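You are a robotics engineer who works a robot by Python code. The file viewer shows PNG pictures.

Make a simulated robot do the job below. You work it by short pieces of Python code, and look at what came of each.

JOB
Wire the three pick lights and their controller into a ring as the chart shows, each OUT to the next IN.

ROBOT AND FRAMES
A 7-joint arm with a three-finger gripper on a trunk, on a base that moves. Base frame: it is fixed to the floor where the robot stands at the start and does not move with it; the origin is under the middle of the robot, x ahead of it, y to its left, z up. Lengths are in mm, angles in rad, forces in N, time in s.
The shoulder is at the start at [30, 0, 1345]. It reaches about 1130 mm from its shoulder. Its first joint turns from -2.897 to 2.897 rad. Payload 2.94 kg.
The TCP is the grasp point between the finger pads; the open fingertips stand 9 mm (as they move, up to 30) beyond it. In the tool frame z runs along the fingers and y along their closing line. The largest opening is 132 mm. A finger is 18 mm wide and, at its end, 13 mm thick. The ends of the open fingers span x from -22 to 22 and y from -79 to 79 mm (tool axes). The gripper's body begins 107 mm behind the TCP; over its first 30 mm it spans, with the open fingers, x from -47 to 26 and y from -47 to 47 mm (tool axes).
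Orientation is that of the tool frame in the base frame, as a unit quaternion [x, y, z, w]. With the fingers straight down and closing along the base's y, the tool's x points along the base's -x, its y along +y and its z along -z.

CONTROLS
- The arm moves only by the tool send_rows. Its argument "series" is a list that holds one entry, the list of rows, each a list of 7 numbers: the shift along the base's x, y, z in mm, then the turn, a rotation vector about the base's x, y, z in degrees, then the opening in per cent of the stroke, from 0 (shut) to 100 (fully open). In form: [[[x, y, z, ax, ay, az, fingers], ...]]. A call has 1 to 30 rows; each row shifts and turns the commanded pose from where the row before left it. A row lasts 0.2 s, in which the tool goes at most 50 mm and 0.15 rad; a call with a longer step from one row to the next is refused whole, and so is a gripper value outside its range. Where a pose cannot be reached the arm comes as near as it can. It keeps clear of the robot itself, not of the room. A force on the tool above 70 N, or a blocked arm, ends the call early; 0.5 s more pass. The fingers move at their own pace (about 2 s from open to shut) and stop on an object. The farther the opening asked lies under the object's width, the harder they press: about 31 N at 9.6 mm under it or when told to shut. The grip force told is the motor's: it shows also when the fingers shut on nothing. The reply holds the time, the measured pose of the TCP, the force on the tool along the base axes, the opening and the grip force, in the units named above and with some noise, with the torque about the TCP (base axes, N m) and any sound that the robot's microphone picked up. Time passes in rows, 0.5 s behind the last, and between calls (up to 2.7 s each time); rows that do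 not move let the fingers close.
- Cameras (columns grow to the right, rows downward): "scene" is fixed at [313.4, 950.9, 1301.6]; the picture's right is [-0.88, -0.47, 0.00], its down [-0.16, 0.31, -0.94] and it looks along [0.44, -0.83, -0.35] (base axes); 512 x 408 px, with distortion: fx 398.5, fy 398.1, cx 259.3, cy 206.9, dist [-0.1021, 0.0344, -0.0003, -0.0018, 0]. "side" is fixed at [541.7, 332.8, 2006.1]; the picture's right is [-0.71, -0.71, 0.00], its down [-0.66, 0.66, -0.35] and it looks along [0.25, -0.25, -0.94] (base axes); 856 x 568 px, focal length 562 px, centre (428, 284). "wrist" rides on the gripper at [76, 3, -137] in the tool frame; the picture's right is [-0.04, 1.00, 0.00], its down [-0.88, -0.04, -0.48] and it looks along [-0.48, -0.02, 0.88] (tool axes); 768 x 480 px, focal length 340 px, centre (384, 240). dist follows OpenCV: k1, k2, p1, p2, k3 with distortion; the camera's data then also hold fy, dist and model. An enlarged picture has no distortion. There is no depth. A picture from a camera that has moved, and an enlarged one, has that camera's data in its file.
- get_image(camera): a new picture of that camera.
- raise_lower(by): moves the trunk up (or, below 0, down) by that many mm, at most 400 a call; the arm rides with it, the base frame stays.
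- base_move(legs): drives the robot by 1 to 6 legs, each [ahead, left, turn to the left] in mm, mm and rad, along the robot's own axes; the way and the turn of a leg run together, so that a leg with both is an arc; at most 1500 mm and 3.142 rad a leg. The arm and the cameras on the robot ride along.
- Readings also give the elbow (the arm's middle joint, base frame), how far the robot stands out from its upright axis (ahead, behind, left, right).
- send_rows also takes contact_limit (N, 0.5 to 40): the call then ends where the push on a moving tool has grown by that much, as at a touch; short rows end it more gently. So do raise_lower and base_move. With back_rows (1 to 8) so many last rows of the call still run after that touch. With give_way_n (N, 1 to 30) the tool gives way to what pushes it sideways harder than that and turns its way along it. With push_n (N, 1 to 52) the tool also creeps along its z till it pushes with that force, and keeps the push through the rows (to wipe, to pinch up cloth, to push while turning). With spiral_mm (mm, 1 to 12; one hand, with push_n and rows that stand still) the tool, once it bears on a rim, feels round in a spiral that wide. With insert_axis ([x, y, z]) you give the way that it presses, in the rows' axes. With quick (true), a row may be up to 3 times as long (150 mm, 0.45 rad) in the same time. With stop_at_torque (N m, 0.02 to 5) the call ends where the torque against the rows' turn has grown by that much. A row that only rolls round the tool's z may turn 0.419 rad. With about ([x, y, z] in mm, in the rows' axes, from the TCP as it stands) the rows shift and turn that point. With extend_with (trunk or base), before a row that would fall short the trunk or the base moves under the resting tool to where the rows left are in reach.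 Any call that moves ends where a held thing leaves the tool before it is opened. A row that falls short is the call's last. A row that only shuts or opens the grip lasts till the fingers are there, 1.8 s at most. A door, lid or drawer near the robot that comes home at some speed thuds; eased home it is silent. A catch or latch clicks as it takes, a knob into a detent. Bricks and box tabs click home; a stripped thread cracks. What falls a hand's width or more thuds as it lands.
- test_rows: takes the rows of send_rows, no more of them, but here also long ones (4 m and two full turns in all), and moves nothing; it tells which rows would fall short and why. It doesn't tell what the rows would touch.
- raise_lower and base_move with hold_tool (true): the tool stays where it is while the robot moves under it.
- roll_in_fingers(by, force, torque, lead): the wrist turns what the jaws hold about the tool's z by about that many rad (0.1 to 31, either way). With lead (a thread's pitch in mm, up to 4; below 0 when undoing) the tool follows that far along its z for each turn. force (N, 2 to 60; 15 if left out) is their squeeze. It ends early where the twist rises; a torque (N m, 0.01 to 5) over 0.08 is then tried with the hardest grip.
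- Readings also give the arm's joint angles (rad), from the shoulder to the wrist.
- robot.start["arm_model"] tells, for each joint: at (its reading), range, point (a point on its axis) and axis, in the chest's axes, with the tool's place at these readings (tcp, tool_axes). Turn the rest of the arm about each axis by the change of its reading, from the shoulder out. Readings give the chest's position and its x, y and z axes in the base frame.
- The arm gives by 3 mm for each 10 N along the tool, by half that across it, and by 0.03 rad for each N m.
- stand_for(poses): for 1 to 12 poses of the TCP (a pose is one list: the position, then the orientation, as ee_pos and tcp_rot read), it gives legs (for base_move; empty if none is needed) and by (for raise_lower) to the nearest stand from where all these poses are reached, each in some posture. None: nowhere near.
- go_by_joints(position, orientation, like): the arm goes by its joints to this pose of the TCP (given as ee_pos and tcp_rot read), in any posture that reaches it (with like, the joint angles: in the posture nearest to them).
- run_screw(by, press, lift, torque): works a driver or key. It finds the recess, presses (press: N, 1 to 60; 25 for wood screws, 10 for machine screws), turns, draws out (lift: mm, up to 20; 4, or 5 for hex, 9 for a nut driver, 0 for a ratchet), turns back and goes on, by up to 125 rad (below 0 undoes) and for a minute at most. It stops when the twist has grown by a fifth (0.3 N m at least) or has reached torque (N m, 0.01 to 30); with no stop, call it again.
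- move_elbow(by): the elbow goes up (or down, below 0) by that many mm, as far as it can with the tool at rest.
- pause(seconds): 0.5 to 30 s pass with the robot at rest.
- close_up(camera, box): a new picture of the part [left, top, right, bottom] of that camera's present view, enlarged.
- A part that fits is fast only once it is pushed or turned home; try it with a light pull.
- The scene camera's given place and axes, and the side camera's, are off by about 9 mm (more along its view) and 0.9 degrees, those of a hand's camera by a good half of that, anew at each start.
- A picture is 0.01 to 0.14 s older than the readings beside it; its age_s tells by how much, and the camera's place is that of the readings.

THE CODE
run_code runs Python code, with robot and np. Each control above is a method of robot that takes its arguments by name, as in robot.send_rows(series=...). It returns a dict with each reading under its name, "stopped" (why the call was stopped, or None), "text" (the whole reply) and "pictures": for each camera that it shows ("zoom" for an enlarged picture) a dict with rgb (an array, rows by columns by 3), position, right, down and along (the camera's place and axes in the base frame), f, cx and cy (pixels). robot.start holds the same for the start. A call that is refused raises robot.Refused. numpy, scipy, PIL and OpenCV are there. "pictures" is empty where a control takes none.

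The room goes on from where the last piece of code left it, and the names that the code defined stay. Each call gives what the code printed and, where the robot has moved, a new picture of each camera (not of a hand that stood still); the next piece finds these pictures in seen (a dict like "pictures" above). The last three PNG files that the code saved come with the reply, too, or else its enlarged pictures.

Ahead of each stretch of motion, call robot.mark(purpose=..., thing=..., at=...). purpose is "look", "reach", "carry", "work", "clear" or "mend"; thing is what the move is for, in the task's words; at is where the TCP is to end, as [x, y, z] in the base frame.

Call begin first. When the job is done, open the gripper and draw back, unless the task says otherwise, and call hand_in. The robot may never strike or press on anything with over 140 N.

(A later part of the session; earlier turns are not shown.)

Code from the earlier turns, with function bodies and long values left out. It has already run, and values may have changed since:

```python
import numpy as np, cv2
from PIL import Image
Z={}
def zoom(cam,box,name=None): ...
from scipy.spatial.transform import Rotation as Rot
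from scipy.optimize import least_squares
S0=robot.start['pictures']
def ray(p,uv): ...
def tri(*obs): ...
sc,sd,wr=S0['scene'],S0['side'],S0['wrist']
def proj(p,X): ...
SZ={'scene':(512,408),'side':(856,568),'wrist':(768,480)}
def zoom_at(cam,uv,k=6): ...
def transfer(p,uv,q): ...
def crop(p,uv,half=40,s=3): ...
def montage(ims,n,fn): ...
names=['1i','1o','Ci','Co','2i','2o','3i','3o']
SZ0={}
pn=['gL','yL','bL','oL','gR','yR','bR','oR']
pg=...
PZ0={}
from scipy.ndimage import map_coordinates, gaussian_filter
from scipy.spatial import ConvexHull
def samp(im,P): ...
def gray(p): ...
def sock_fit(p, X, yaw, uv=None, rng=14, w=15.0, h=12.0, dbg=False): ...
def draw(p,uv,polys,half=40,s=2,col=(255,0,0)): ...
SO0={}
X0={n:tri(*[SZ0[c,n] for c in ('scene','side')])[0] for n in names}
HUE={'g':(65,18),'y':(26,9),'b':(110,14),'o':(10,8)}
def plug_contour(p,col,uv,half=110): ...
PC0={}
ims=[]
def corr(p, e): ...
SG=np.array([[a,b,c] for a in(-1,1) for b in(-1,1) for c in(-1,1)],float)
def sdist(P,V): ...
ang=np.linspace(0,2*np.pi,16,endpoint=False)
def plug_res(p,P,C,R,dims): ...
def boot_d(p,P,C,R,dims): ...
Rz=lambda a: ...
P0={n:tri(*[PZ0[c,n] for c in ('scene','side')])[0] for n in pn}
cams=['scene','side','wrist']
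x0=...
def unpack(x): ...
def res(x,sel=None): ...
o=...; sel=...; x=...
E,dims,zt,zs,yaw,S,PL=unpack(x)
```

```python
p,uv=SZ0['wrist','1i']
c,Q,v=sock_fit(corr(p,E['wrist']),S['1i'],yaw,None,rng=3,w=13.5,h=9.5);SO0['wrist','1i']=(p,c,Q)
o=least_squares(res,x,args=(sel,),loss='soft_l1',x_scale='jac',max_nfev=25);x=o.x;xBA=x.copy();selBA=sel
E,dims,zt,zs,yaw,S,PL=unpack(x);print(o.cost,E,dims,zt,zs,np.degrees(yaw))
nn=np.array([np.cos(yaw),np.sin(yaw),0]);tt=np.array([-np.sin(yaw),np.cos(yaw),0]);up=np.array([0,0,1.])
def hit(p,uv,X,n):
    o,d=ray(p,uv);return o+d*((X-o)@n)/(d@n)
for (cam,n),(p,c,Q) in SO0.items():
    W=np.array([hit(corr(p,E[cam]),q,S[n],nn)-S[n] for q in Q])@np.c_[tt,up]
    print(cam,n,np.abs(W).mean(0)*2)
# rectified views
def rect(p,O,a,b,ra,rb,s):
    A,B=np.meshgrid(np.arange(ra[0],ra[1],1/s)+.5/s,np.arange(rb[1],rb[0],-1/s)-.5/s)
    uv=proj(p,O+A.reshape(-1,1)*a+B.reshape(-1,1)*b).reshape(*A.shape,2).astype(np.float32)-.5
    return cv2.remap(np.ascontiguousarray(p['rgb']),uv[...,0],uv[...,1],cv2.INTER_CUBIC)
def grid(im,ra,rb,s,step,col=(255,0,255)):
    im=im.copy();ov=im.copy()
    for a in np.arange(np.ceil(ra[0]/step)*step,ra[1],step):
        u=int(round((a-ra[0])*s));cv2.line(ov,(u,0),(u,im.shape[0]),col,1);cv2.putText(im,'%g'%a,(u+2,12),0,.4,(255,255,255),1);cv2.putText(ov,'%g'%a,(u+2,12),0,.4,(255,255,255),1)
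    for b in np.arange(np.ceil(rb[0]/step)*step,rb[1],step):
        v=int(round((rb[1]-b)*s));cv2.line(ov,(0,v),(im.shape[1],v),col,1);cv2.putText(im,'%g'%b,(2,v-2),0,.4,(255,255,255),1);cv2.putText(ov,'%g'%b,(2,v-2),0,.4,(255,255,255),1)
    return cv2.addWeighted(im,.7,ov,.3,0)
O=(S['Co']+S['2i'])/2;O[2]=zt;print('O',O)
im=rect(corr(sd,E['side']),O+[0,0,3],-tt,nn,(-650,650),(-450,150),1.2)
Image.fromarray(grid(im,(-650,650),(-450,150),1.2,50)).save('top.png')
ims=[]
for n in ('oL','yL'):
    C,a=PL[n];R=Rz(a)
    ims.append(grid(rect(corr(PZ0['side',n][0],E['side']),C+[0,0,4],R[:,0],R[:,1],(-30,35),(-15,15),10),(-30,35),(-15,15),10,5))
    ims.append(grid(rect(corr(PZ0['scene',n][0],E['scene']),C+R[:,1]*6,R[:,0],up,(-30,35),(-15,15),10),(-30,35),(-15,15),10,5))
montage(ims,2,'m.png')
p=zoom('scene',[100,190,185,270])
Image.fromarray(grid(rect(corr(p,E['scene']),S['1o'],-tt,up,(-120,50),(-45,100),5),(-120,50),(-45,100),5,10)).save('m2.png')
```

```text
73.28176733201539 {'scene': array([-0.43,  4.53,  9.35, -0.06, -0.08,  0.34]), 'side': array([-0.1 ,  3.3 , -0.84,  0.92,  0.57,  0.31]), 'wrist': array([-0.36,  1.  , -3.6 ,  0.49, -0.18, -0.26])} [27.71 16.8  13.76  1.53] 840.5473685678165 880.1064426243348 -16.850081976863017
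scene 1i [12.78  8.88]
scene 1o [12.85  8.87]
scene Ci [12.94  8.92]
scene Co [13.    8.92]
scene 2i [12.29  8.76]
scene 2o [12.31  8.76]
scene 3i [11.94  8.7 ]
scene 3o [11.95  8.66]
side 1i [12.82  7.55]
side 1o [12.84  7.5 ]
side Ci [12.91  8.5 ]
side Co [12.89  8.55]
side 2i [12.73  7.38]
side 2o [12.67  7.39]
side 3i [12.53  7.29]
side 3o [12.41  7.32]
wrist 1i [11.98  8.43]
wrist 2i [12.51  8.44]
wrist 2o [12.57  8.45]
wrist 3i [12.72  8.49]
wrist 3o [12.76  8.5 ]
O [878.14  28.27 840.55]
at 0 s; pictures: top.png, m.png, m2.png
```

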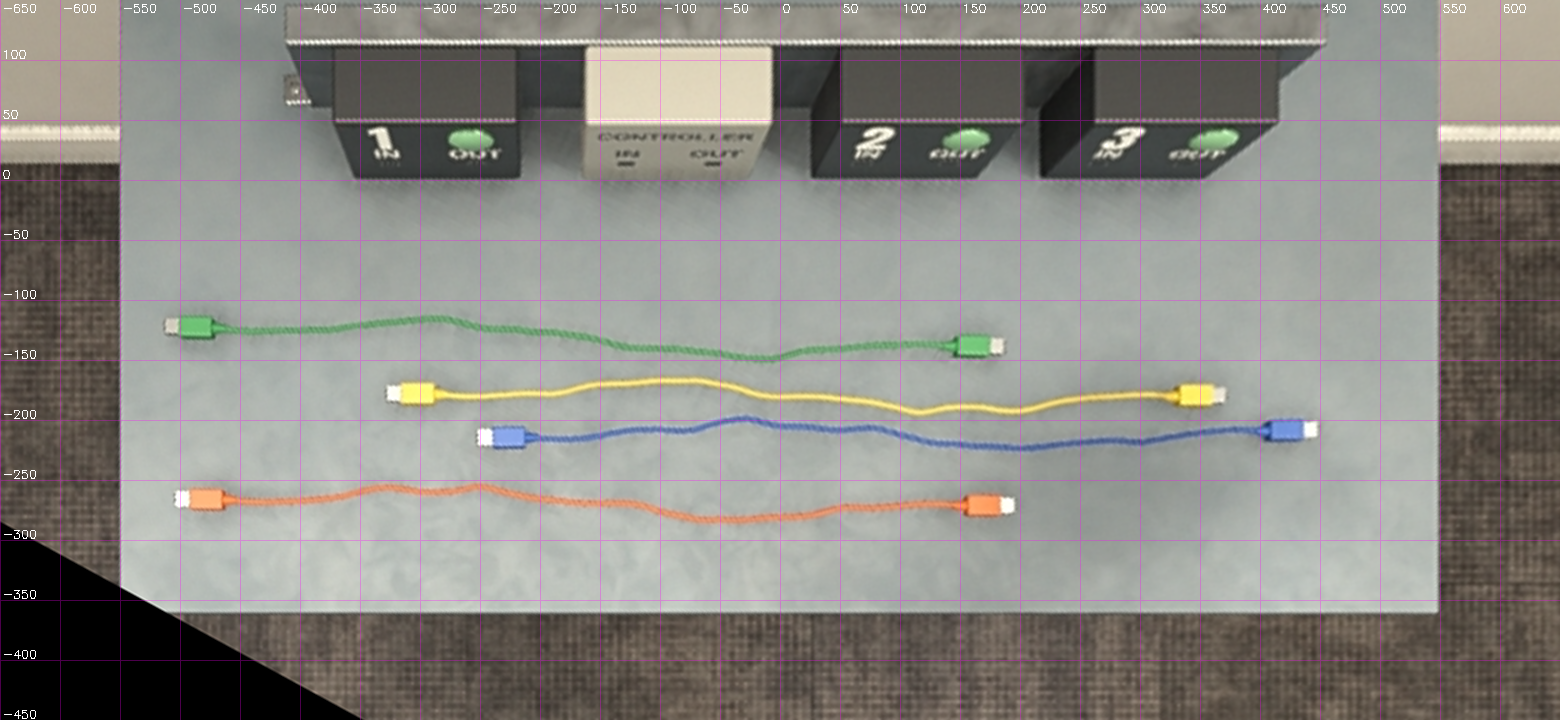

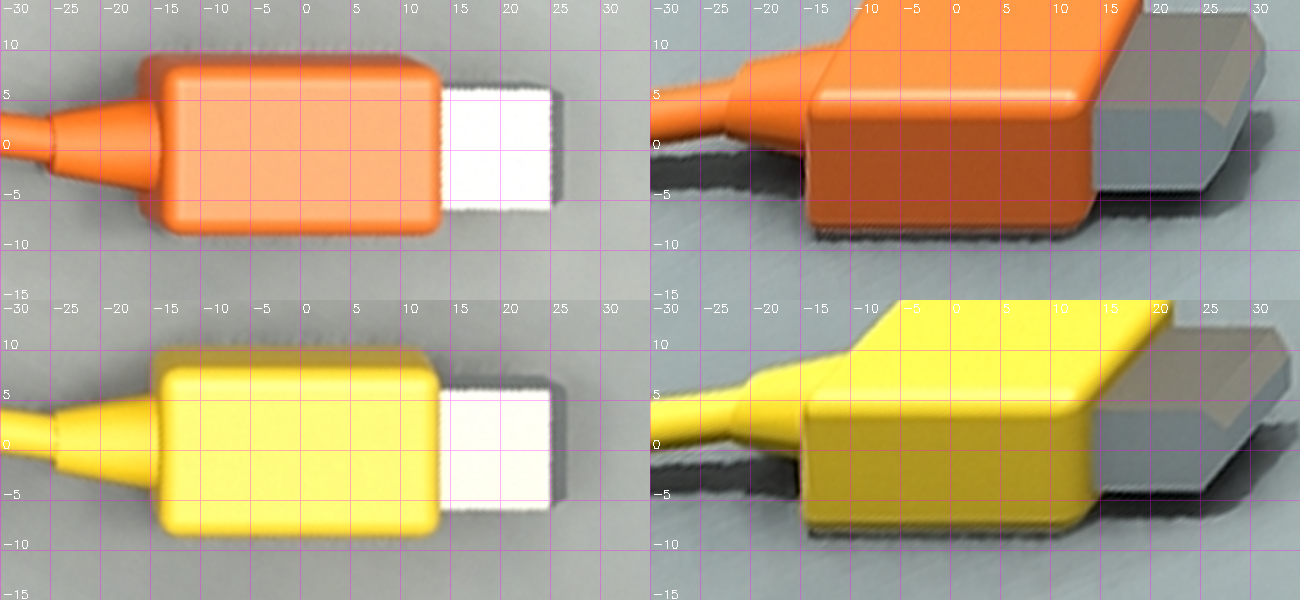

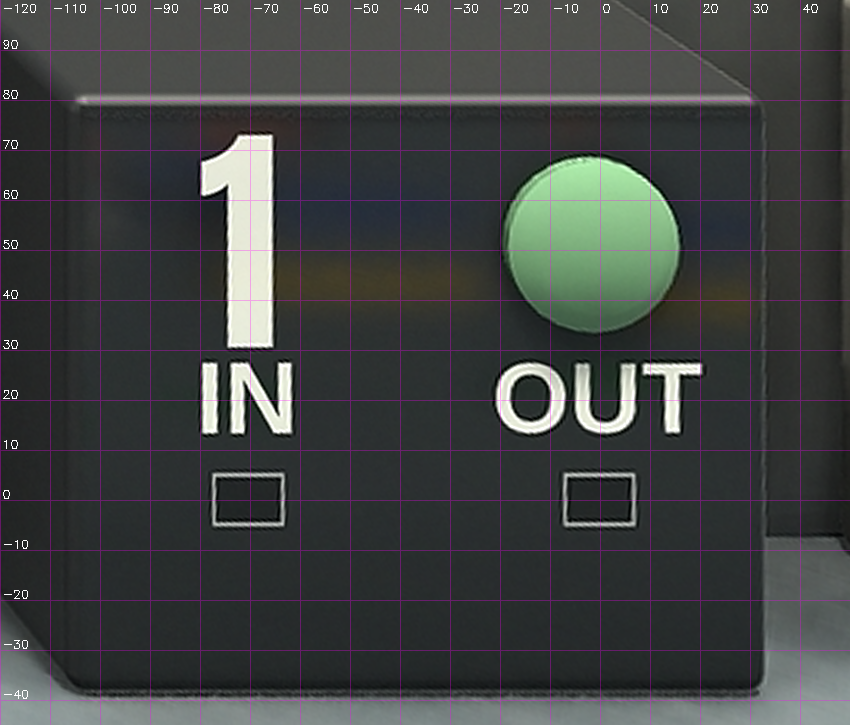

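```python
def Rtool(psi,tilt):
    d=np.array([np.cos(psi),np.sin(psi),0]);z=-up*np.cos(tilt)+d*np.sin(tilt);xx=-(d*np.cos(tilt)+up*np.sin(tilt))
    return np.c_[xx,np.cross(z,xx),z]
TILT=np.radians(10)
quat=lambda R:Rot.from_matrix(R).as_quat().tolist()
poses=[[*(PL[n][0]+[0,0,22]),*quat(Rtool(PL[n][1],TILT))] for n in ('gL','oL','bR','oR','yR','gR')]+[[*(S[n]-nn*25+[0,0,22]),*quat(Rtool(yaw,TILT))] for n in('1i','3o','Co')]
poses=[[float(v) for v in q] for q in poses]
r=robot.stand_for(poses=poses);print(r['text'])
for i in range(3):
    r=robot.get_image(camera='wrist');print(r['text']);print({k:v for k,v in r['pictures']['wrist'].items() if k!='rgb'})
def T2B(u,v,h=0): return O+nn*v-tt*u+up*h
def B2T(X): X=np.array(X)-O;return np.array([-X@tt,X@nn,X@up]).T
print(T2B(-30,-680),B2T([0,0,0]))
p=zoom_at('side',(299,326));p=zoom_at('wrist',(417,330))
```

```text
legs: [[300.0, 150.0, 0.0]]
by: 0.0
taken
{'position': array([ 353.3, -316.8, 1393.6]), 'right': array([0.04, 1.  , 0.  ]), 'down': array([ 0.88, -0.04,  0.48]), 'along': array([ 0.48, -0.02, -0.88]), 'f': 340.5, 'cx': 384.0, 'cy': 240.0, 'age_s': 0.024}
taken
{'position': array([ 353.3, -316.8, 1393.6]), 'right': array([0.04, 1.  , 0.  ]), 'down': array([ 0.88, -0.04,  0.48]), 'along': array([ 0.48, -0.02, -0.88]), 'f': 340.5, 'cx': 384.0, 'cy': 240.0, 'age_s': 0.024}
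taken
{'position': array([ 353.3, -316.8, 1393.6]), 'right': array([0.04, 1.  , 0.  ]), 'down': array([ 0.88, -0.04,  0.48]), 'along': array([ 0.48, -0.02, -0.88]), 'f': 340.5, 'cx': 384.0, 'cy': 240.0, 'age_s': 0.024}
[236.03 254.09 840.55] [ 281.6  -832.24 -840.55]
at 0 s; pictures: scene, wrist, side, 060_zoom.png, 061_zoom.png
```

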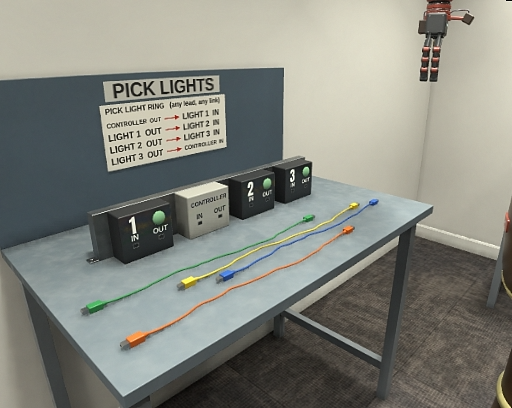

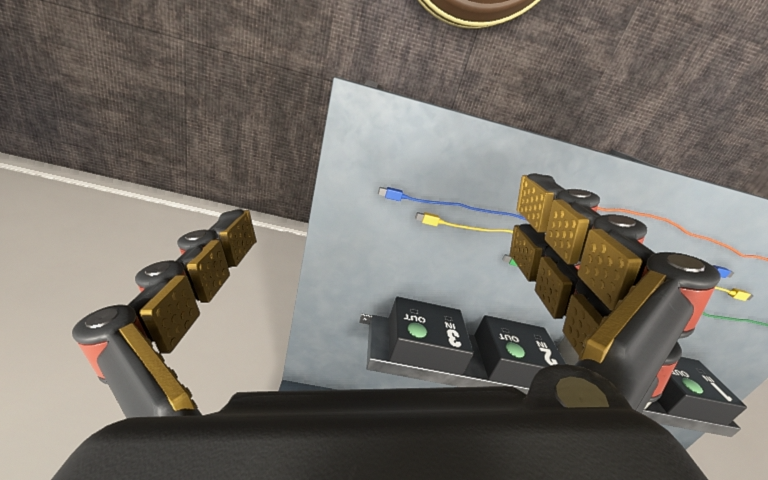

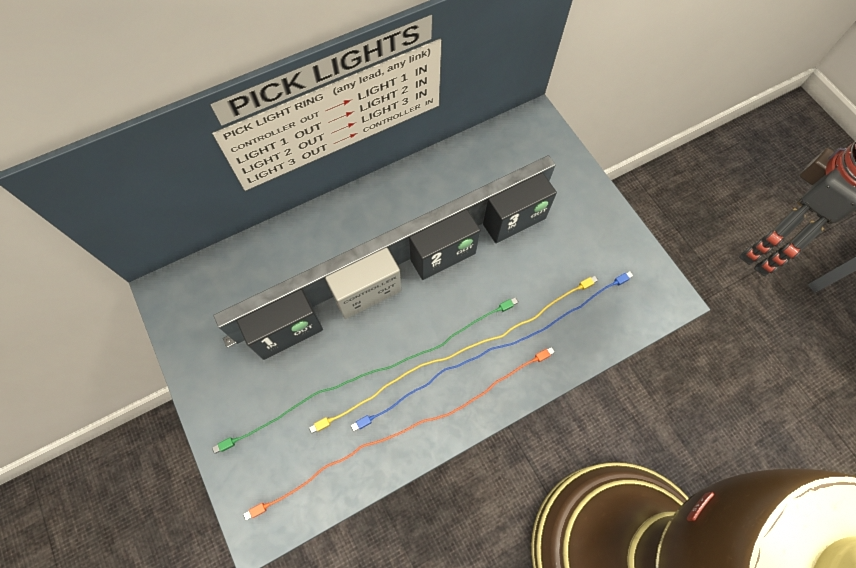

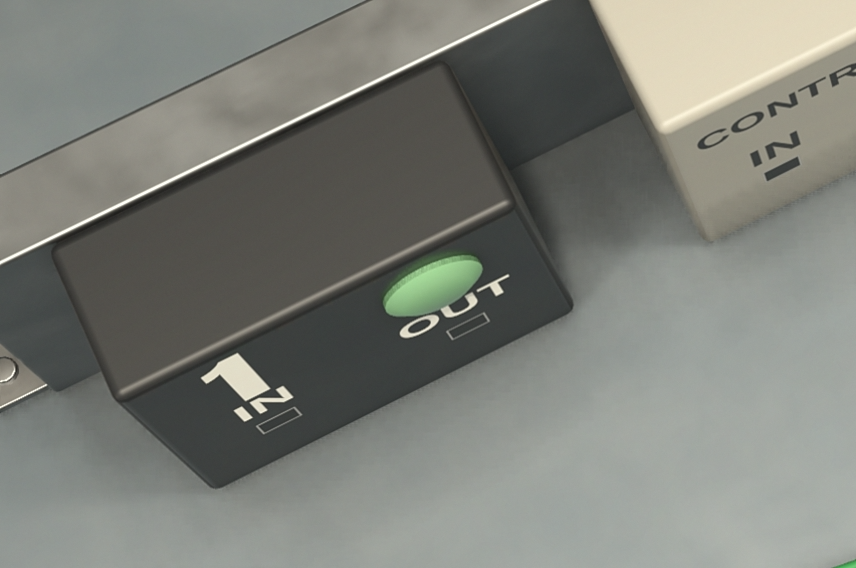

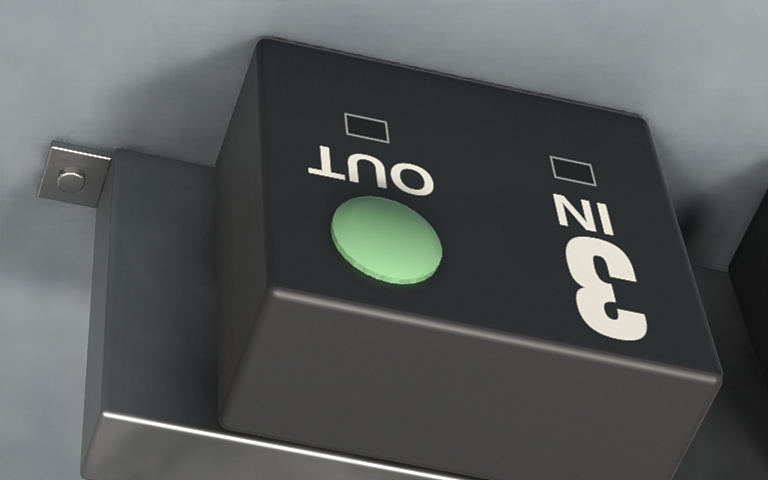

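```python
TILT=np.radians(8)
AM=robot.start['arm_model'];q0=np.array(AM['at']);lo,hi=np.array(AM['range']).T
def fk(q):
    R=np.eye(3);t=np.zeros(3)
    for i in range(7):
        Ri=Rot.from_rotvec(np.array(AM['axis'][i])*(q[i]-q0[i])).as_matrix();pt=np.array(AM['point'][i])
        t=t+R@(pt-Ri@pt);R=R@Ri
    return R@AM['tcp']+t,R@np.array(AM['tool_axes']).T
def ik(P,R,qi=q0):
    def f(q):
        p,r=fk(q);return np.r_[p-P,300*Rot.from_matrix(r@R.T).as_rotvec(),.5*(q-qi)]
    o=least_squares(f,qi,bounds=(lo,hi));return o.x,np.linalg.norm(o.fun[:6])
for base in ([255,225,0],[255,225,-120]):
    ch=np.array([4,-2,1344])+base
    for n in ('gL','oL','bR','oR','bL'): print(n,*ik(PL[n][0]+[0,0,22]-ch,Rtool(PL[n][1],TILT)))
    for n in ('1i','3o'): print(n,*ik(S[n]-nn*25+[0,0,22]-ch,Rtool(yaw,TILT)))
print(B2T([255,225,0]))
```

```text
gL [-0.42  0.94  0.52  1.13  0.23  0.47 -1.04] 0.001264773766186933
oL [-0.58  0.67  0.79  1.31  0.34  0.28 -1.02] 0.0022751628189284626
bR [ 1.06  0.65  0.88  1.17 -0.3   0.36  1.07] 0.0058636377078629546
oR [ 0.69  0.59  0.72  1.86  1.04 -0.15  0.15] 0.0023468562435940885
bL [-0.11  0.27  1.32  1.25  0.49  0.28 -1.65] 0.005409147576539957
1i [-0.2   0.81  0.59  1.19 -0.16  0.43  0.63] 0.003940333011615416
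3o [ 0.83  0.87  0.51  1.19  0.16  0.46 -0.68] 0.0009201163947989076
gL [-0.42  0.72  0.5   1.25  0.19  0.59 -0.99] 0.0009055557522001205
oL [-0.58  0.47  0.68  1.5   0.24  0.4  -0.91] 0.0011392734964358
bR [ 1.06  0.46  0.75  1.38 -0.23  0.46  1.  ] 0.004341281654839003
oR [ 0.69  0.64  0.09  2.35  1.68 -0.13 -0.49] 0.016880771650340524
bL [-0.11  0.14  1.01  1.61  0.38  0.36 -1.53] 0.003569983193770078
1i [-0.2   0.61  0.54  1.31 -0.12  0.56  0.6 ] 0.003118409348844114
3o [ 0.83  0.66  0.49  1.3   0.13  0.58 -0.64] 0.000686283960916241
[  -7.66 -653.41 -840.55]
at 0 s; pictures: none, as the robot has not moved
```

```python
LAST=robot.start;LOG=[]
def st(r,show=True):
    global LAST
    LAST=r;LOG.append({k:v for k,v in r.items() if k!='pictures'})
    if show:print(r['text'])
    return r
def cur(): return np.array(LAST['ee_pos'],float),Rot.from_quat(LAST['tcp_rot']).as_matrix()
fl=lambda v:[float(round(a,1)) for a in v]
robot.mark(purpose='reach',thing="green lead's left plug",at=fl(PL['gL'][0]+[0,0,20]))
r=st(robot.base_move(legs=[[222,235,0]]));print(r.keys(),r['pictures'].keys())
```

```text
time: 2.9
ee_pos: [652.0, -79.7, 1256.5]
tcp_rot: [0.0, 1.0, 0.001, -0.001]
wrist_force: [-0.6, -0.7, -0.6]
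moment: [0.0, 0.03, 0.02]
gripper_width: 132.1
finger_force: 0.1
joint angles: [0.675, 0.047, 0.449, 1.73, 0.002, 0.916, -0.675]
elbow: [372.3, 141.6, 1744.1]
trunk travel left (down, up): [-409.0, 131.0]
robot x, y, heading: [219.1, 238.8, -0.002]
stands out: [496.0, 276.0, 271.0, 406.0]
chest position: [227.5, 237.5, 1343.3]
chest axes: [[1.0, -0.0004, -0.0036], [0.0004, 1.0, 0.0008], [0.0036, -0.0009, 1.0]]
dict_keys(['stopped', 'text', 'time', 'ee_pos', 'tcp_rot', 'wrist_force', 'moment', 'gripper_width', 'finger_force', 'joint angles', 'elbow', 'trunk travel left (down, up)', 'robot x, y, heading', 'stands out', 'chest position', 'chest axes', 'pictures']) dict_keys([])
at 3 s; pictures: scene, wrist, side
```

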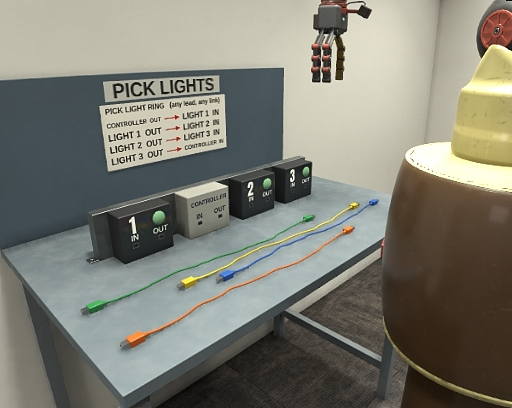

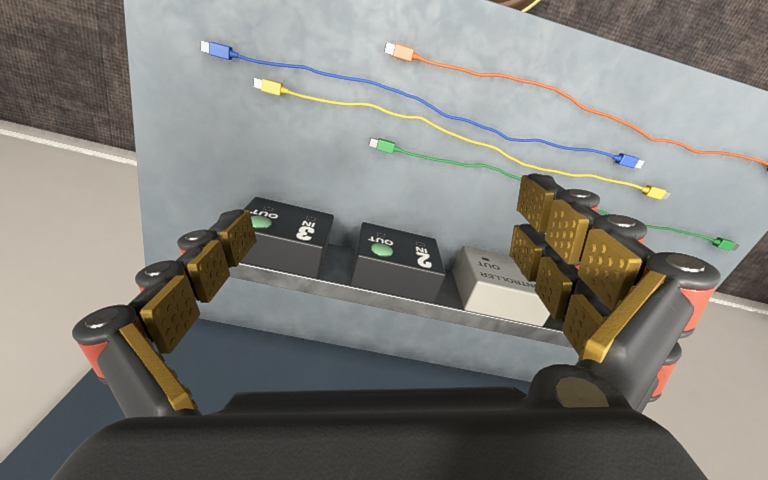

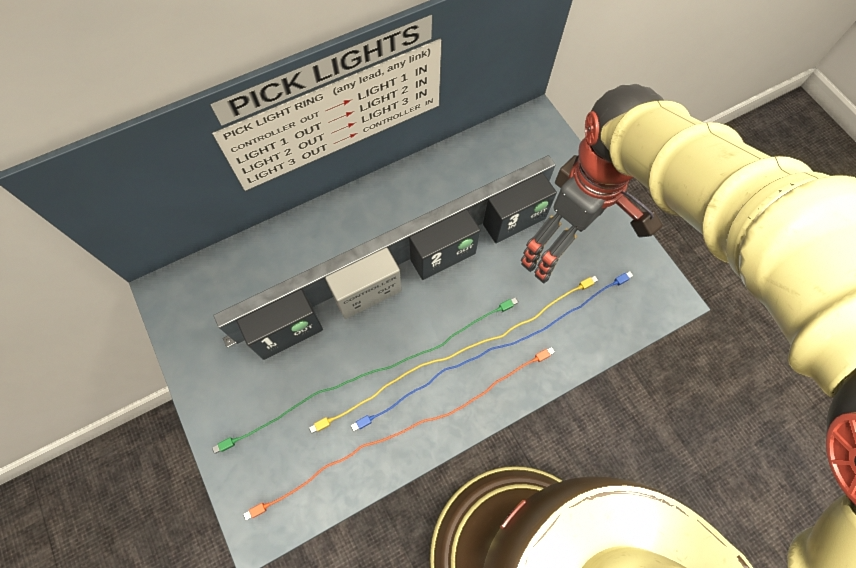

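```python
VIEWS=[]  # wrist views: dict(sock={n:(p,c,Q)},plug={n:(p,P)})
VIEWS.append(dict(sock={n:v for (c,n),v in SO0.items() if c=='wrist'},plug={n:v for (c,n),v in PC0.items() if c=='wrist' and n!='bL'},pic=wr,pose=(np.array(robot.start['ee_pos']),Rot.from_quat(robot.start['tcp_rot']).as_matrix())))
def look(cam,X,size=60,pic=None):
    pic=pic or robot.get_image(camera=cam)['pictures'][cam];q=corr(pic,E[cam])
    uv=proj(q,X)[0];k=q['f']/((X-q['position'])@q['along'])
    return zoom_at(cam,uv,float(np.clip(SZ[cam][1]/(size*k),1.2,6)))
def record(socks=(),plugs=(),rng=14):
    pic=robot.get_image(camera='wrist')['pictures']['wrist'];V=dict(sock={},plug={},pic=pic,pose=cur());ims=[]
    for n in socks:
        p=look('wrist',S[n],40,pic);q=corr(p,E['wrist'])
        c,Q,v=sock_fit(q,S[n],yaw,None,rng=rng,w=13.2,h=9.1);V['sock'][n]=(p,c,Q)
        h=max(40,np.abs(Q-c).max()*1.5);ims.append(cv2.resize(draw(p,c,[Q],h,100/h),(200,200)));print(n,c-proj(q,S[n])[0],round(v,2))
    for n in plugs:
        p=look('wrist',PL[n][0],70,pic);q=corr(p,E['wrist']);uv=proj(q,PL[n][0])[0];k=q['f']/((PL[n][0]-q['position'])@q['along'])
        P=plug_contour(p,n[0],uv,35*k);V['plug'][n]=(p,P)
        ims.append(cv2.resize(draw(p,uv,[P],32*k,100/32/k),(200,200)))
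    VIEWS.append(V);montage(ims,min(6,len(ims)),'m.png');return V
V=record(['3o','3i','2o','2i','Co'],['bR','yR','oR','gR','bL','yL','gL'],rng=30)
```

```text
3o [  4.87 -12.6 ] 0.58
3i [  5.06 -12.37] 0.63
2o [  4.92 -12.08] 0.69
2i [  4.81 -11.95] 0.75
Co [  4.77 -12.02] 0.81
at 3 s; pictures: m.png
```

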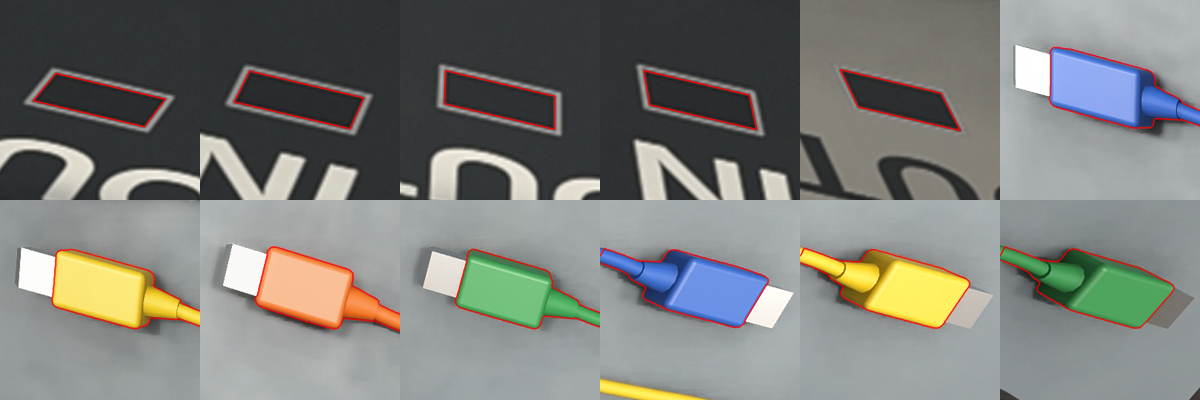

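```python
DIMS=np.array([27.9,16.9,13.9,1.55])
def plug_on_table(p,P,e,C,a,z=None,gate=(10,4,2,1,.6)):
    q=corr(p,e);v=np.r_[C[:2],a,0];z=C[2] if z is None else z
    for g in gate:
        CC=np.r_[v[:2],z];d,k=plug_res(q,P,CC,Rz(v[2]),DIMS);s=(boot_d(q,P,CC,Rz(v[2]),DIMS)>k)&(np.abs(d)<k*g)
        o=least_squares(lambda v:np.r_[plug_res(q,P[s],np.r_[v[:2],z],Rz(v[2]),DIMS)[0]/k-v[3],v[3]*(20 if g>3 else .1)],v,loss='soft_l1',f_scale=.15,x_scale=[1,1,.05,1]);v=o.x
    return np.r_[v[:2],z],v[2],np.sqrt(np.mean(o.fun**2)),v[3]
def reduce_plugs():
    global FP
    FP={}
    for (cam,n),(p,P) in PC0.items():
        if cam!='wrist':
            C,a,e,_=plug_on_table(p,P,E[cam],*PL0[n]);FP[cam,n]=(p,proj(corr(p,E[cam]),C)[0],a)
def reduce_view(V,show=True):
    V['pc']={}
    for n,(p,P) in V['plug'].items():
        C,a,e,b=plug_on_table(p,P,E['wrist'],*PL[n]);V['pc'][n]=(p,proj(corr(p,E['wrist']),C)[0],a)
        if show:print(n,C-PL[n][0],np.degrees(a-PL[n][1]).round(2),round(e,3),round(b,2))
PL0=dict(PL);reduce_plugs()
for V in VIEWS:reduce_view(V)
US={'1i':-320,'1o':-250,'Ci':-130,'Co':-60,'2i':60,'2o':130,'3i':250,'3o':320}
def BA(show=True,sp=.3,sa=.05):
    global E,zt,zs,yaw,S,nn,tt,O
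    nv=len(VIEWS)
    x0=np.r_[np.concatenate([E[c] for c in cams]),O[:2],zt,zs,yaw,1,np.concatenate([PL0[n][0][:2] for n in pn]),np.concatenate([V.get('e',np.zeros(6)) for V in VIEWS])]
    def un(x):
        E={c:x[6*i:6*i+6] for i,c in enumerate(cams)};t=np.array([-np.sin(x[22]),np.cos(x[22]),0])
        S={n:np.r_[x[18:20],x[21]]-t*US[n]*x[23] for n in names};P={n:np.r_[x[24+2*i:26+2*i],x[20]+7] for i,n in enumerate(pn)}
        return E,S,P
    def f(x):
        E,S,P=un(x);r=[]
        for (cam,n),(p,c,Q) in SO0.items():
            if cam!='wrist':r.append((proj(corr(p,E[cam]),S[n])[0]-c)/.3)
        for (cam,n),(p,c,a) in FP.items():r.append((proj(corr(p,E[cam]),P[n])[0]-c)/.5)
        for i,V in enumerate(VIEWS):
            ev=x[40+6*i:46+6*i];e=E['wrist']+ev
            for n,(p,c,Q) in V['sock'].items():r.append((proj(corr(p,e),S[n])[0]-c)/.4)
            for n,(p,c,a) in V.get('pc',{}).items():r.append((proj(corr(p,e),P[n])[0]-c)/.8)
            r.append(ev/np.array([sp]*3+[sa]*3)/(3 if i==0 else 1))
        for c in cams: r.append(E[c]/(np.array([5,5,8,.5,.5,.5])*(.55 if c=='wrist' else 1)))
        r.append([(x[23]-1)/.001])
        return np.concatenate(r)
    o=least_squares(f,x0,loss='soft_l1',f_scale=2,x_scale='jac',max_nfev=30);x=o.x
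    E,S,P=un(x);zt,zs,yaw=x[20:23];O=np.r_[x[18:20],zt]
    nn=np.array([np.cos(yaw),np.sin(yaw),0]);tt=np.array([-np.sin(yaw),np.cos(yaw),0])
    for n in pn:
        if PL[n] is PL0[n]: PL[n]=PL0[n]=(P[n],PL0[n][1])
        else: PL0[n]=(P[n],PL0[n][1])
    sd_=np.sqrt(np.diag(np.linalg.inv(o.jac.T@o.jac)))
    for i,V in enumerate(VIEWS):V['e']=x[40+6*i:46+6*i]
    if show:
        print('cost',round(o.cost,1),len(o.fun),E,'\n sd wrist',sd_[12:18],'O',O,'zs',round(zs,2),'yaw',np.degrees(yaw).round(3),'scale',round(x[23],4),'sd',sd_[18:22])
        for V in VIEWS:print('  ',V['e'])
BA()
```

```text
yL [-0.02 -0.    0.  ] -0.05 0.119 -0.06
yR [-0.06 -0.16  0.  ] 0.12 0.085 -0.07
bR [-0.05 -0.12  0.  ] -0.02 0.205 -0.12
bR [-3.06  1.75  0.  ] -0.21 0.095 0.05
yR [-3.11  1.78  0.  ] 0.11 0.083 0.03
oR [-3.08  1.66  0.  ] 0.16 0.177 0.25
gR [-3.32  1.54  0.  ] 0.05 0.1 -0.14
bL [-3.64  0.45  0.  ] 0.26 0.099 0.01
yL [-3.68  0.31  0.  ] 0.06 0.08 0.0
gL [-3.94  0.2   0.  ] 0.13 0.114 -0.16
cost 13.5 135 {'scene': array([ 3.53,  4.51,  9.22, -0.1 , -0.25,  0.24]), 'side': array([0.25, 3.15, 0.87, 0.77, 0.54, 0.11]), 'wrist': array([ 0.41,  2.18, -2.99,  0.42, -0.08, -0.42])} 
 sd wrist [2.36 2.55 3.47 0.12 0.09 0.14] O [875.94  31.07 841.15] zs 880.59 yaw -16.661 scale 1.0003 sd [2.89 2.62 3.32 3.35]
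   [ 1.12 -0.54  0.48  0.14  0.02 -0.01]
   [-0.1   0.08 -0.07 -0.   -0.   -0.01]
at 3 s; pictures: none, as the robot has not moved
```

```python
from scipy.interpolate import CubicSpline, PchipInterpolator
GRIP=100.
def pct(w): return float(np.clip(w/132.1*100,0,100))
def plan(pts,Rs,grip,v=45,w=.135,start=None,nmin=2,rot_span=(0,1),grip_from=0):
    P0_,R0=start or cur();P=np.array([P0_]+[np.array(p,float) for p in pts])
    d=np.r_[0,np.cumsum(np.linalg.norm(np.diff(P,axis=0),axis=1)+1e-6)];sp=PchipInterpolator(d/d[-1],P)
    rv=Rot.from_matrix(Rs@R0.T).as_rotvec()
    for n in range(nmin,61):
        t=np.arange(n+1)/n;k=max(1,min(3,n//3));ve=np.minimum(1,np.minimum(np.arange(1,n+1),np.arange(n,0,-1))/(k+1.));s=np.r_[0,np.cumsum(ve)]/ve.sum()
        X=sp(s);a=np.clip((s-rot_span[0])/(rot_span[1]-rot_span[0]),0,1)
        dX=np.diff(X,axis=0);dR=np.diff(a)[:,None]*rv
        if np.linalg.norm(dX,axis=1).max()<=v and np.linalg.norm(dR,axis=1).max()<=w:break
    return [[*map(float,dX[i]),*map(float,np.degrees(dR[i])),float(grip if s[i+1]>=grip_from else GRIP)] for i in range(n)]
def send(rows,show=True,**k):
    global GRIP
    assert len(rows)<=30,len(rows)
    r=robot.send_rows(series=[rows],**k);GRIP=rows[-1][6];st(r,False)
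    if show:
        skip=('elbow','trunk travel','robot x','stands out','chest')
        print(' | '.join(l for l in r['text'].split('\n') if not l.startswith(skip)))
    return r
r=st(robot.raise_lower(by=-120))
C,a=PL['gL'];Rg=Rtool(a,TILT);d=Rz(a)[:,0]
H1=C-d*25+up*125
rows=plan([H1],Rg,pct(34));print(len(rows));print(robot.test_rows(series=[rows])['text'])
```

```text
time: 5.0
ee_pos: [650.2, -79.1, 1137.5]
tcp_rot: [0.0, 1.0, 0.001, 0.0]
wrist_force: [0.5, 0.5, -0.1]
moment: [0.03, 0.0, -0.01]
gripper_width: 132.1
finger_force: 0.2
joint angles: [0.675, 0.044, 0.456, 1.726, 0.002, 0.916, -0.675]
elbow: [371.1, 143.7, 1626.7]
trunk travel left (down, up): [-289.0, 251.0]
robot x, y, heading: [219.0, 238.7, -0.002]
stands out: [495.0, 276.0, 271.0, 406.0]
chest position: [226.3, 237.0, 1226.4]
chest axes: [[1.0, -0.0005, -0.003], [0.0005, 1.0, 0.001], [0.003, -0.001, 1.0]]
18
every row is in reach
at 5 s; pictures: scene, wrist, side
```

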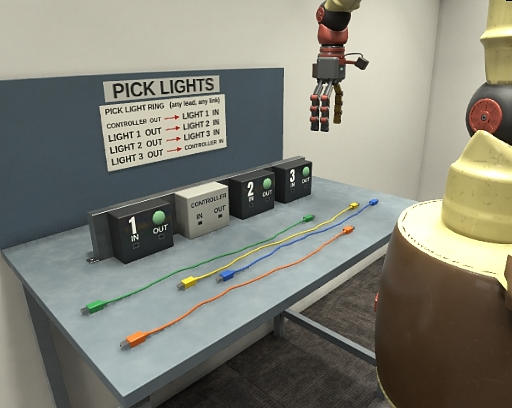

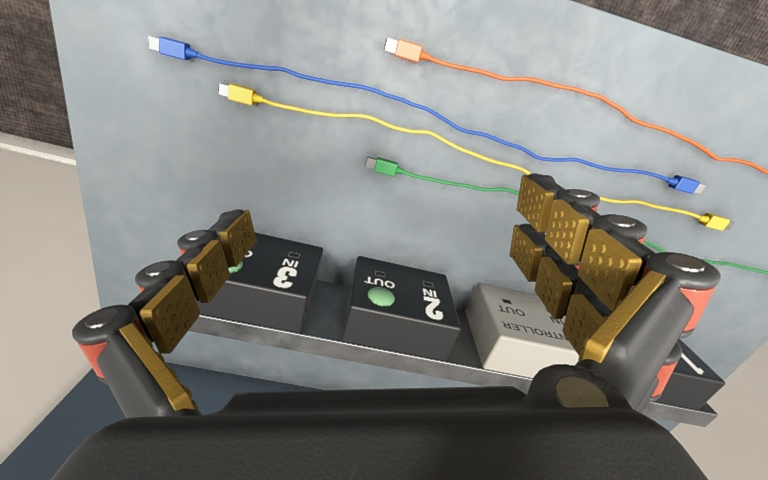

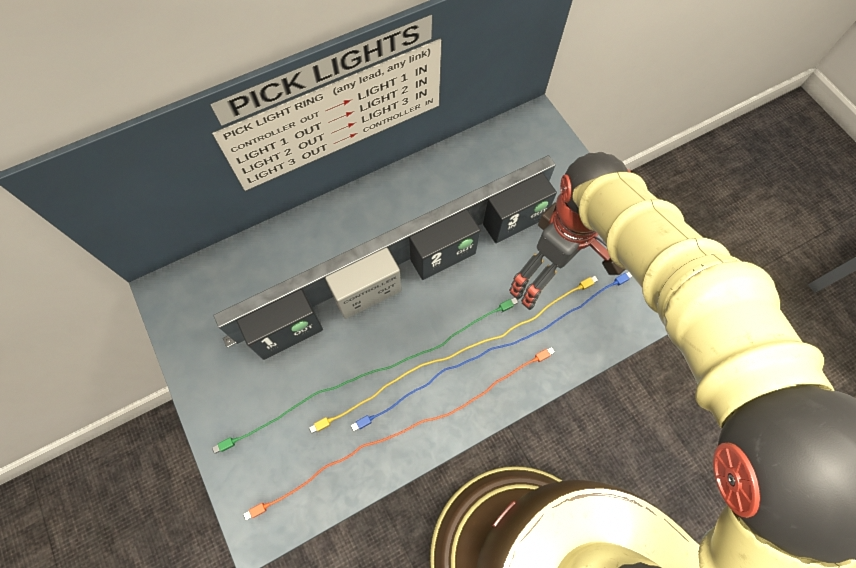

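```python
V=record(['3i','2o','2i','Co'],['bR','yR','oR','gR','bL','yL']);reduce_view(V);BA()
zoom('wrist',[490,160,618,270],'openR');zoom('wrist',[180,195,300,280],'openL')
C,a=PL['gL'];Rg=Rtool(a,TILT);d=Rz(a)[:,0]
H1=C-d*25+up*115
r=send(plan([H1],Rg,pct(34)));print(H1,cur()[0]-H1,np.degrees(Rot.from_matrix(cur()[1]@Rg.T).as_rotvec()))
```

```text
3i [3.79 4.38] 1.02
2o [3.68 4.43] 1.0
2i [3.78 4.45] 1.01
Co [4.39 4.26] 0.94
bR [0.88 0.49 0.  ] 0.02 0.068 0.05
yR [0.92 0.63 0.  ] 0.31 0.066 0.01
oR [0.82 0.96 0.  ] 0.38 0.165 0.21
gR [0.99 0.84 0.  ] 0.26 0.103 -0.15
bL [0.86 1.51 0.  ] 0.46 0.073 0.03
yL [1.14 1.91 0.  ] 0.31 0.104 0.01
cost 16.4 161 {'scene': array([ 3.19,  4.23,  9.3 , -0.09, -0.25,  0.25]), 'side': array([0.16, 3.37, 0.71, 0.8 , 0.53, 0.12]), 'wrist': array([ 0.32,  2.06, -3.04,  0.41, -0.1 , -0.41])} 
 sd wrist [2.36 2.51 3.46 0.1  0.08 0.14] O [876.23  31.14 841.53] zs 881.0 yaw -16.667 scale 1.0002 sd [2.83 2.57 3.29 3.32]
   [ 1.43 -0.26  0.48  0.12  0.04 -0.01]
   [ 0.09  0.27 -0.17 -0.03  0.02 -0.01]
   [-0.23 -0.21  0.1   0.03 -0.03  0.  ]
time: 9.6 | ee_pos: [887.9, 505.9, 965.1] | tcp_rot: [-0.584, 0.809, 0.037, 0.057] | wrist_force: [-0.3, 0.7, 0.1] | moment: [-0.01, -0.01, -0.01] | gripper_width: 34.5 | finger_force: 0.0 | joint angles: [-0.358, 0.559, 0.489, 1.288, 0.157, 0.719, -1.005] | joints allow a turn about the tool's z of: [4.014, -1.92]
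[888.4  506.28 963.53] [-0.5  -0.38  1.57] [-0.33 -0.3  -0.15]
at 10 s; pictures: scene, wrist, side, m.png
```

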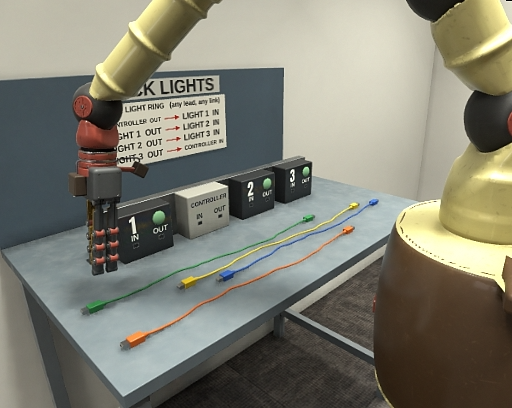

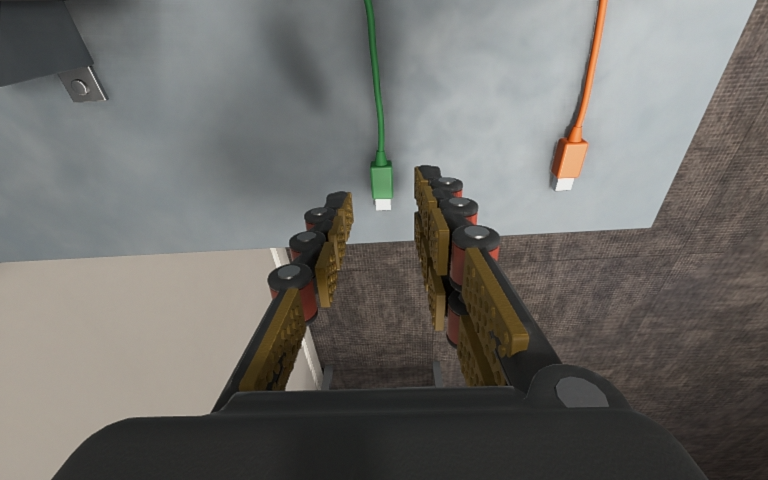

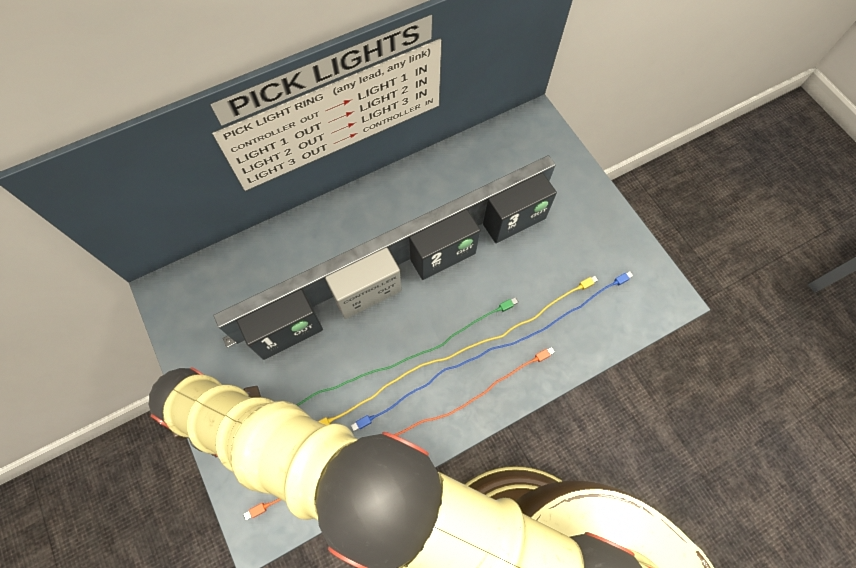

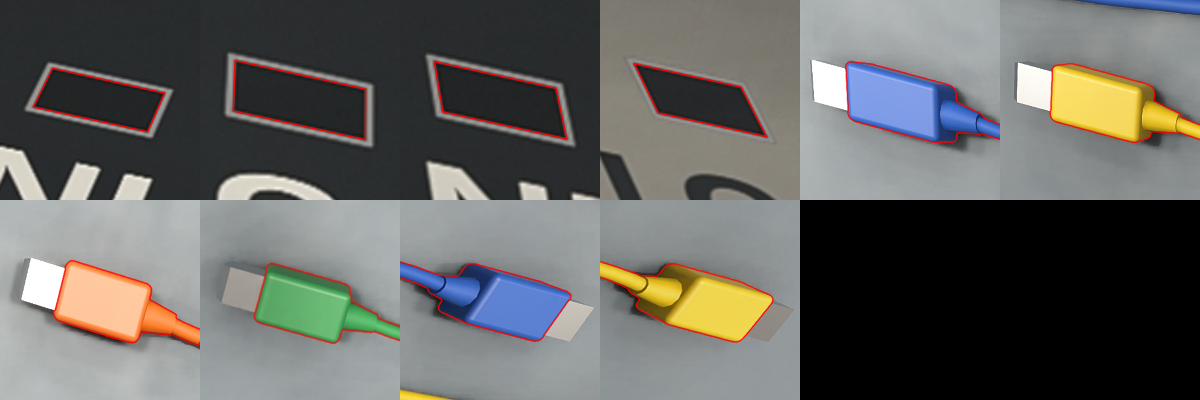

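```python
V=record([],['gL','oL']);reduce_view(V);BA(sp=.5,sa=.07)
for V in VIEWS:
    P,R=V['pose'];p=V['pic'];print(R.T@(p['position']-P),(R.T@np.c_[p['right'],p['down'],p['along']]).T.ravel()*100)
P,R=cur()
ps=look('scene',P,90);pw=zoom('wrist',[300,150,470,260])
q=corr(ps,E['scene'])
a=grid(rect(q,P+R[:,1]*25,R[:,0],-R[:,2],(-50,50),(-45,45),8),(-50,50),(-45,45),8,10)
Image.fromarray(a).save('m.png')
q=corr(pw,E['wrist']);im=np.ascontiguousarray(cv2.resize(pw['rgb'],None,fx=2,fy=2,interpolation=cv2.INTER_CUBIC))
for z,col in((20,(255,0,0)),(25,(0,255,255)),(30,(0,0,255))):
    for xs,y in(((4,22),17.25),((-22,-4),17.25),((-9,9),-17.25)):
        uv=proj(q,[P+R@[x_,y,z] for x_ in xs])*2
        cv2.line(im,tuple(np.int32(uv[0])),tuple(np.int32(uv[1])),col,1);[cv2.circle(im,tuple(np.int32(u)),3,col,-1) for u in uv]
Image.fromarray(im).save('m2.png');Image.fromarray(ps['rgb']).save('m3.png')
```

```text
gL [ 2.75 -3.39  0.  ] 0.17 0.102 -0.07
oL [ 3.02 -3.2   0.  ] 0.03 0.112 0.04
cost 15.1 171 {'scene': array([-0.66,  4.59, 11.15, -0.07, -0.17,  0.3 ]), 'side': array([-1.78,  2.02,  2.17,  0.83,  0.55,  0.22]), 'wrist': array([ 0.49,  3.72, -1.31,  0.37, -0.15, -0.34])} 
 sd wrist [1.06 2.08 2.77 0.1  0.09 0.15] O [878.96  30.53 840.85] zs 880.43 yaw -16.768 scale 1.0001 sd [1.3  1.69 3.15 3.19]
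   [ 1.77 -0.7   0.39  0.13  0.03 -0.  ]
   [ 0.09  0.38 -0.16 -0.01  0.01 -0.  ]
   [-0.34 -0.25  0.14  0.03 -0.03  0.01]
   [ 0.08  0.06 -0.04 -0.01  0.01 -0.03]
[  75.6    2.1 -136.7] [ -4.36  99.91  -0.01 -87.83  -3.84 -47.66 -47.62  -2.07  87.91]
[  75.87    2.97 -136.14] [ -4.35  99.91   0.1  -87.96  -3.79 -47.42 -47.38  -2.15  88.04]
[  74.2     2.67 -136.89] [ -4.33  99.9    0.05 -87.95  -3.79 -47.44 -47.39  -2.11  88.03]
[  76.2     1.66 -136.49] [ -4.56  99.9   -0.4  -88.01  -4.2  -47.28 -47.25  -1.8   88.11]
at 10 s; pictures: m.png, m2.png, m3.png
```

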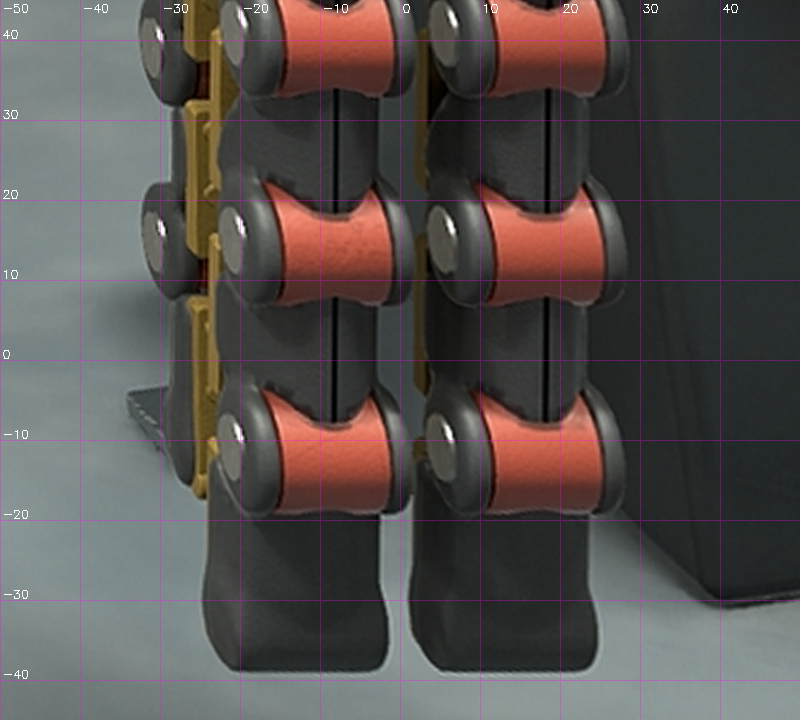

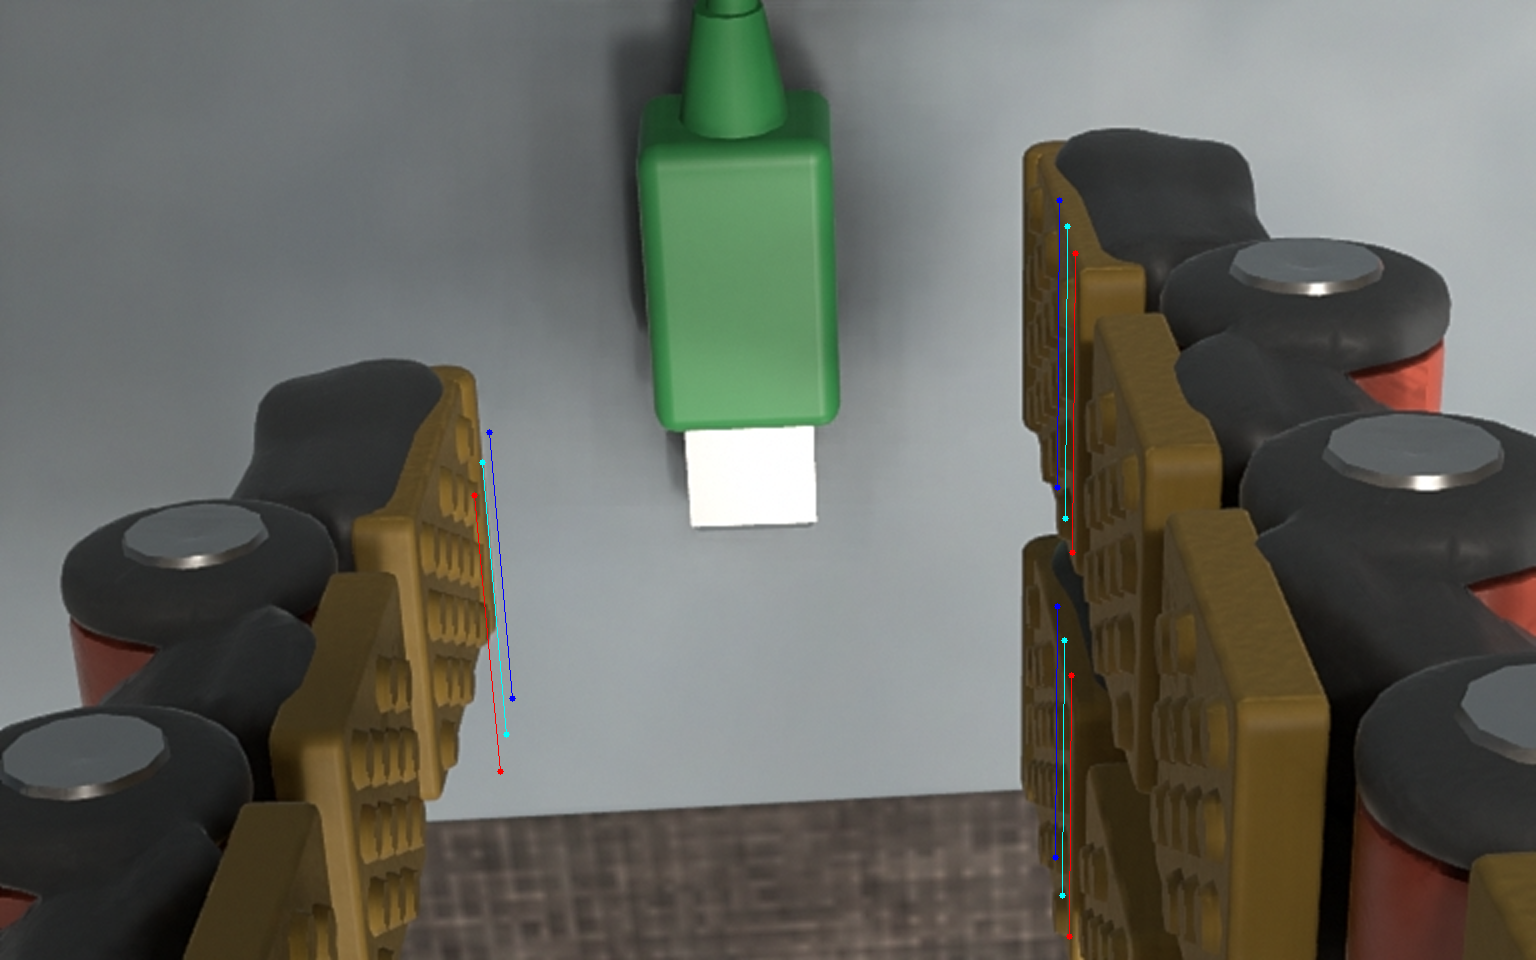

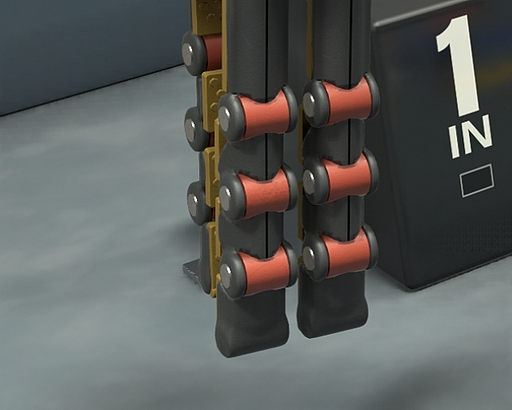

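```python
def camT(views):
    T=[];Rr=[]
    for V in views:
        P,R=V['pose'];p=V['pic'];T.append(R.T@(p['position']-P));Rr.append(R.T@np.c_[p['right'],p['down'],p['along']])
    return np.mean(T,0),Rot.from_matrix(Rr).mean().as_matrix()
CT,CR=camT(VIEWS);CT=np.array([75.8,2.7,-136.7]);print(CT,CR.T)
def intool(p,e=None):
    q=dict(p);q['position']=CT;q['right'],q['down'],q['along']=CR.T
    return corr(q,E['wrist'] if e is None else e)
ims=[]
for nm in('openL','openR'):
    q=intool(Z[nm]);im=np.ascontiguousarray(cv2.resize(Z[nm]['rgb'],None,fx=2,fy=2,interpolation=cv2.INTER_CUBIC))
    for z,col in((9,(255,0,0)),(16,(0,255,255))):
        for xs,y in(((4,22),66),((-22,-4),66),((-9,9),-66)):
            uv=proj(q,[[x_,y,z] for x_ in xs])*2
            cv2.line(im,tuple(np.int32(uv[0])),tuple(np.int32(uv[1])),col,1);[cv2.circle(im,tuple(np.int32(u)),3,col,-1) for u in uv]
    Image.fromarray(im).save(nm+'.png')
Z['w34']=pw
```

```text
[  75.8    2.7 -136.7] [[-0.04  1.   -0.  ]
 [-0.88 -0.04 -0.47]
 [-0.47 -0.02  0.88]]
at 10 s; pictures: openL.png, openR.png
```

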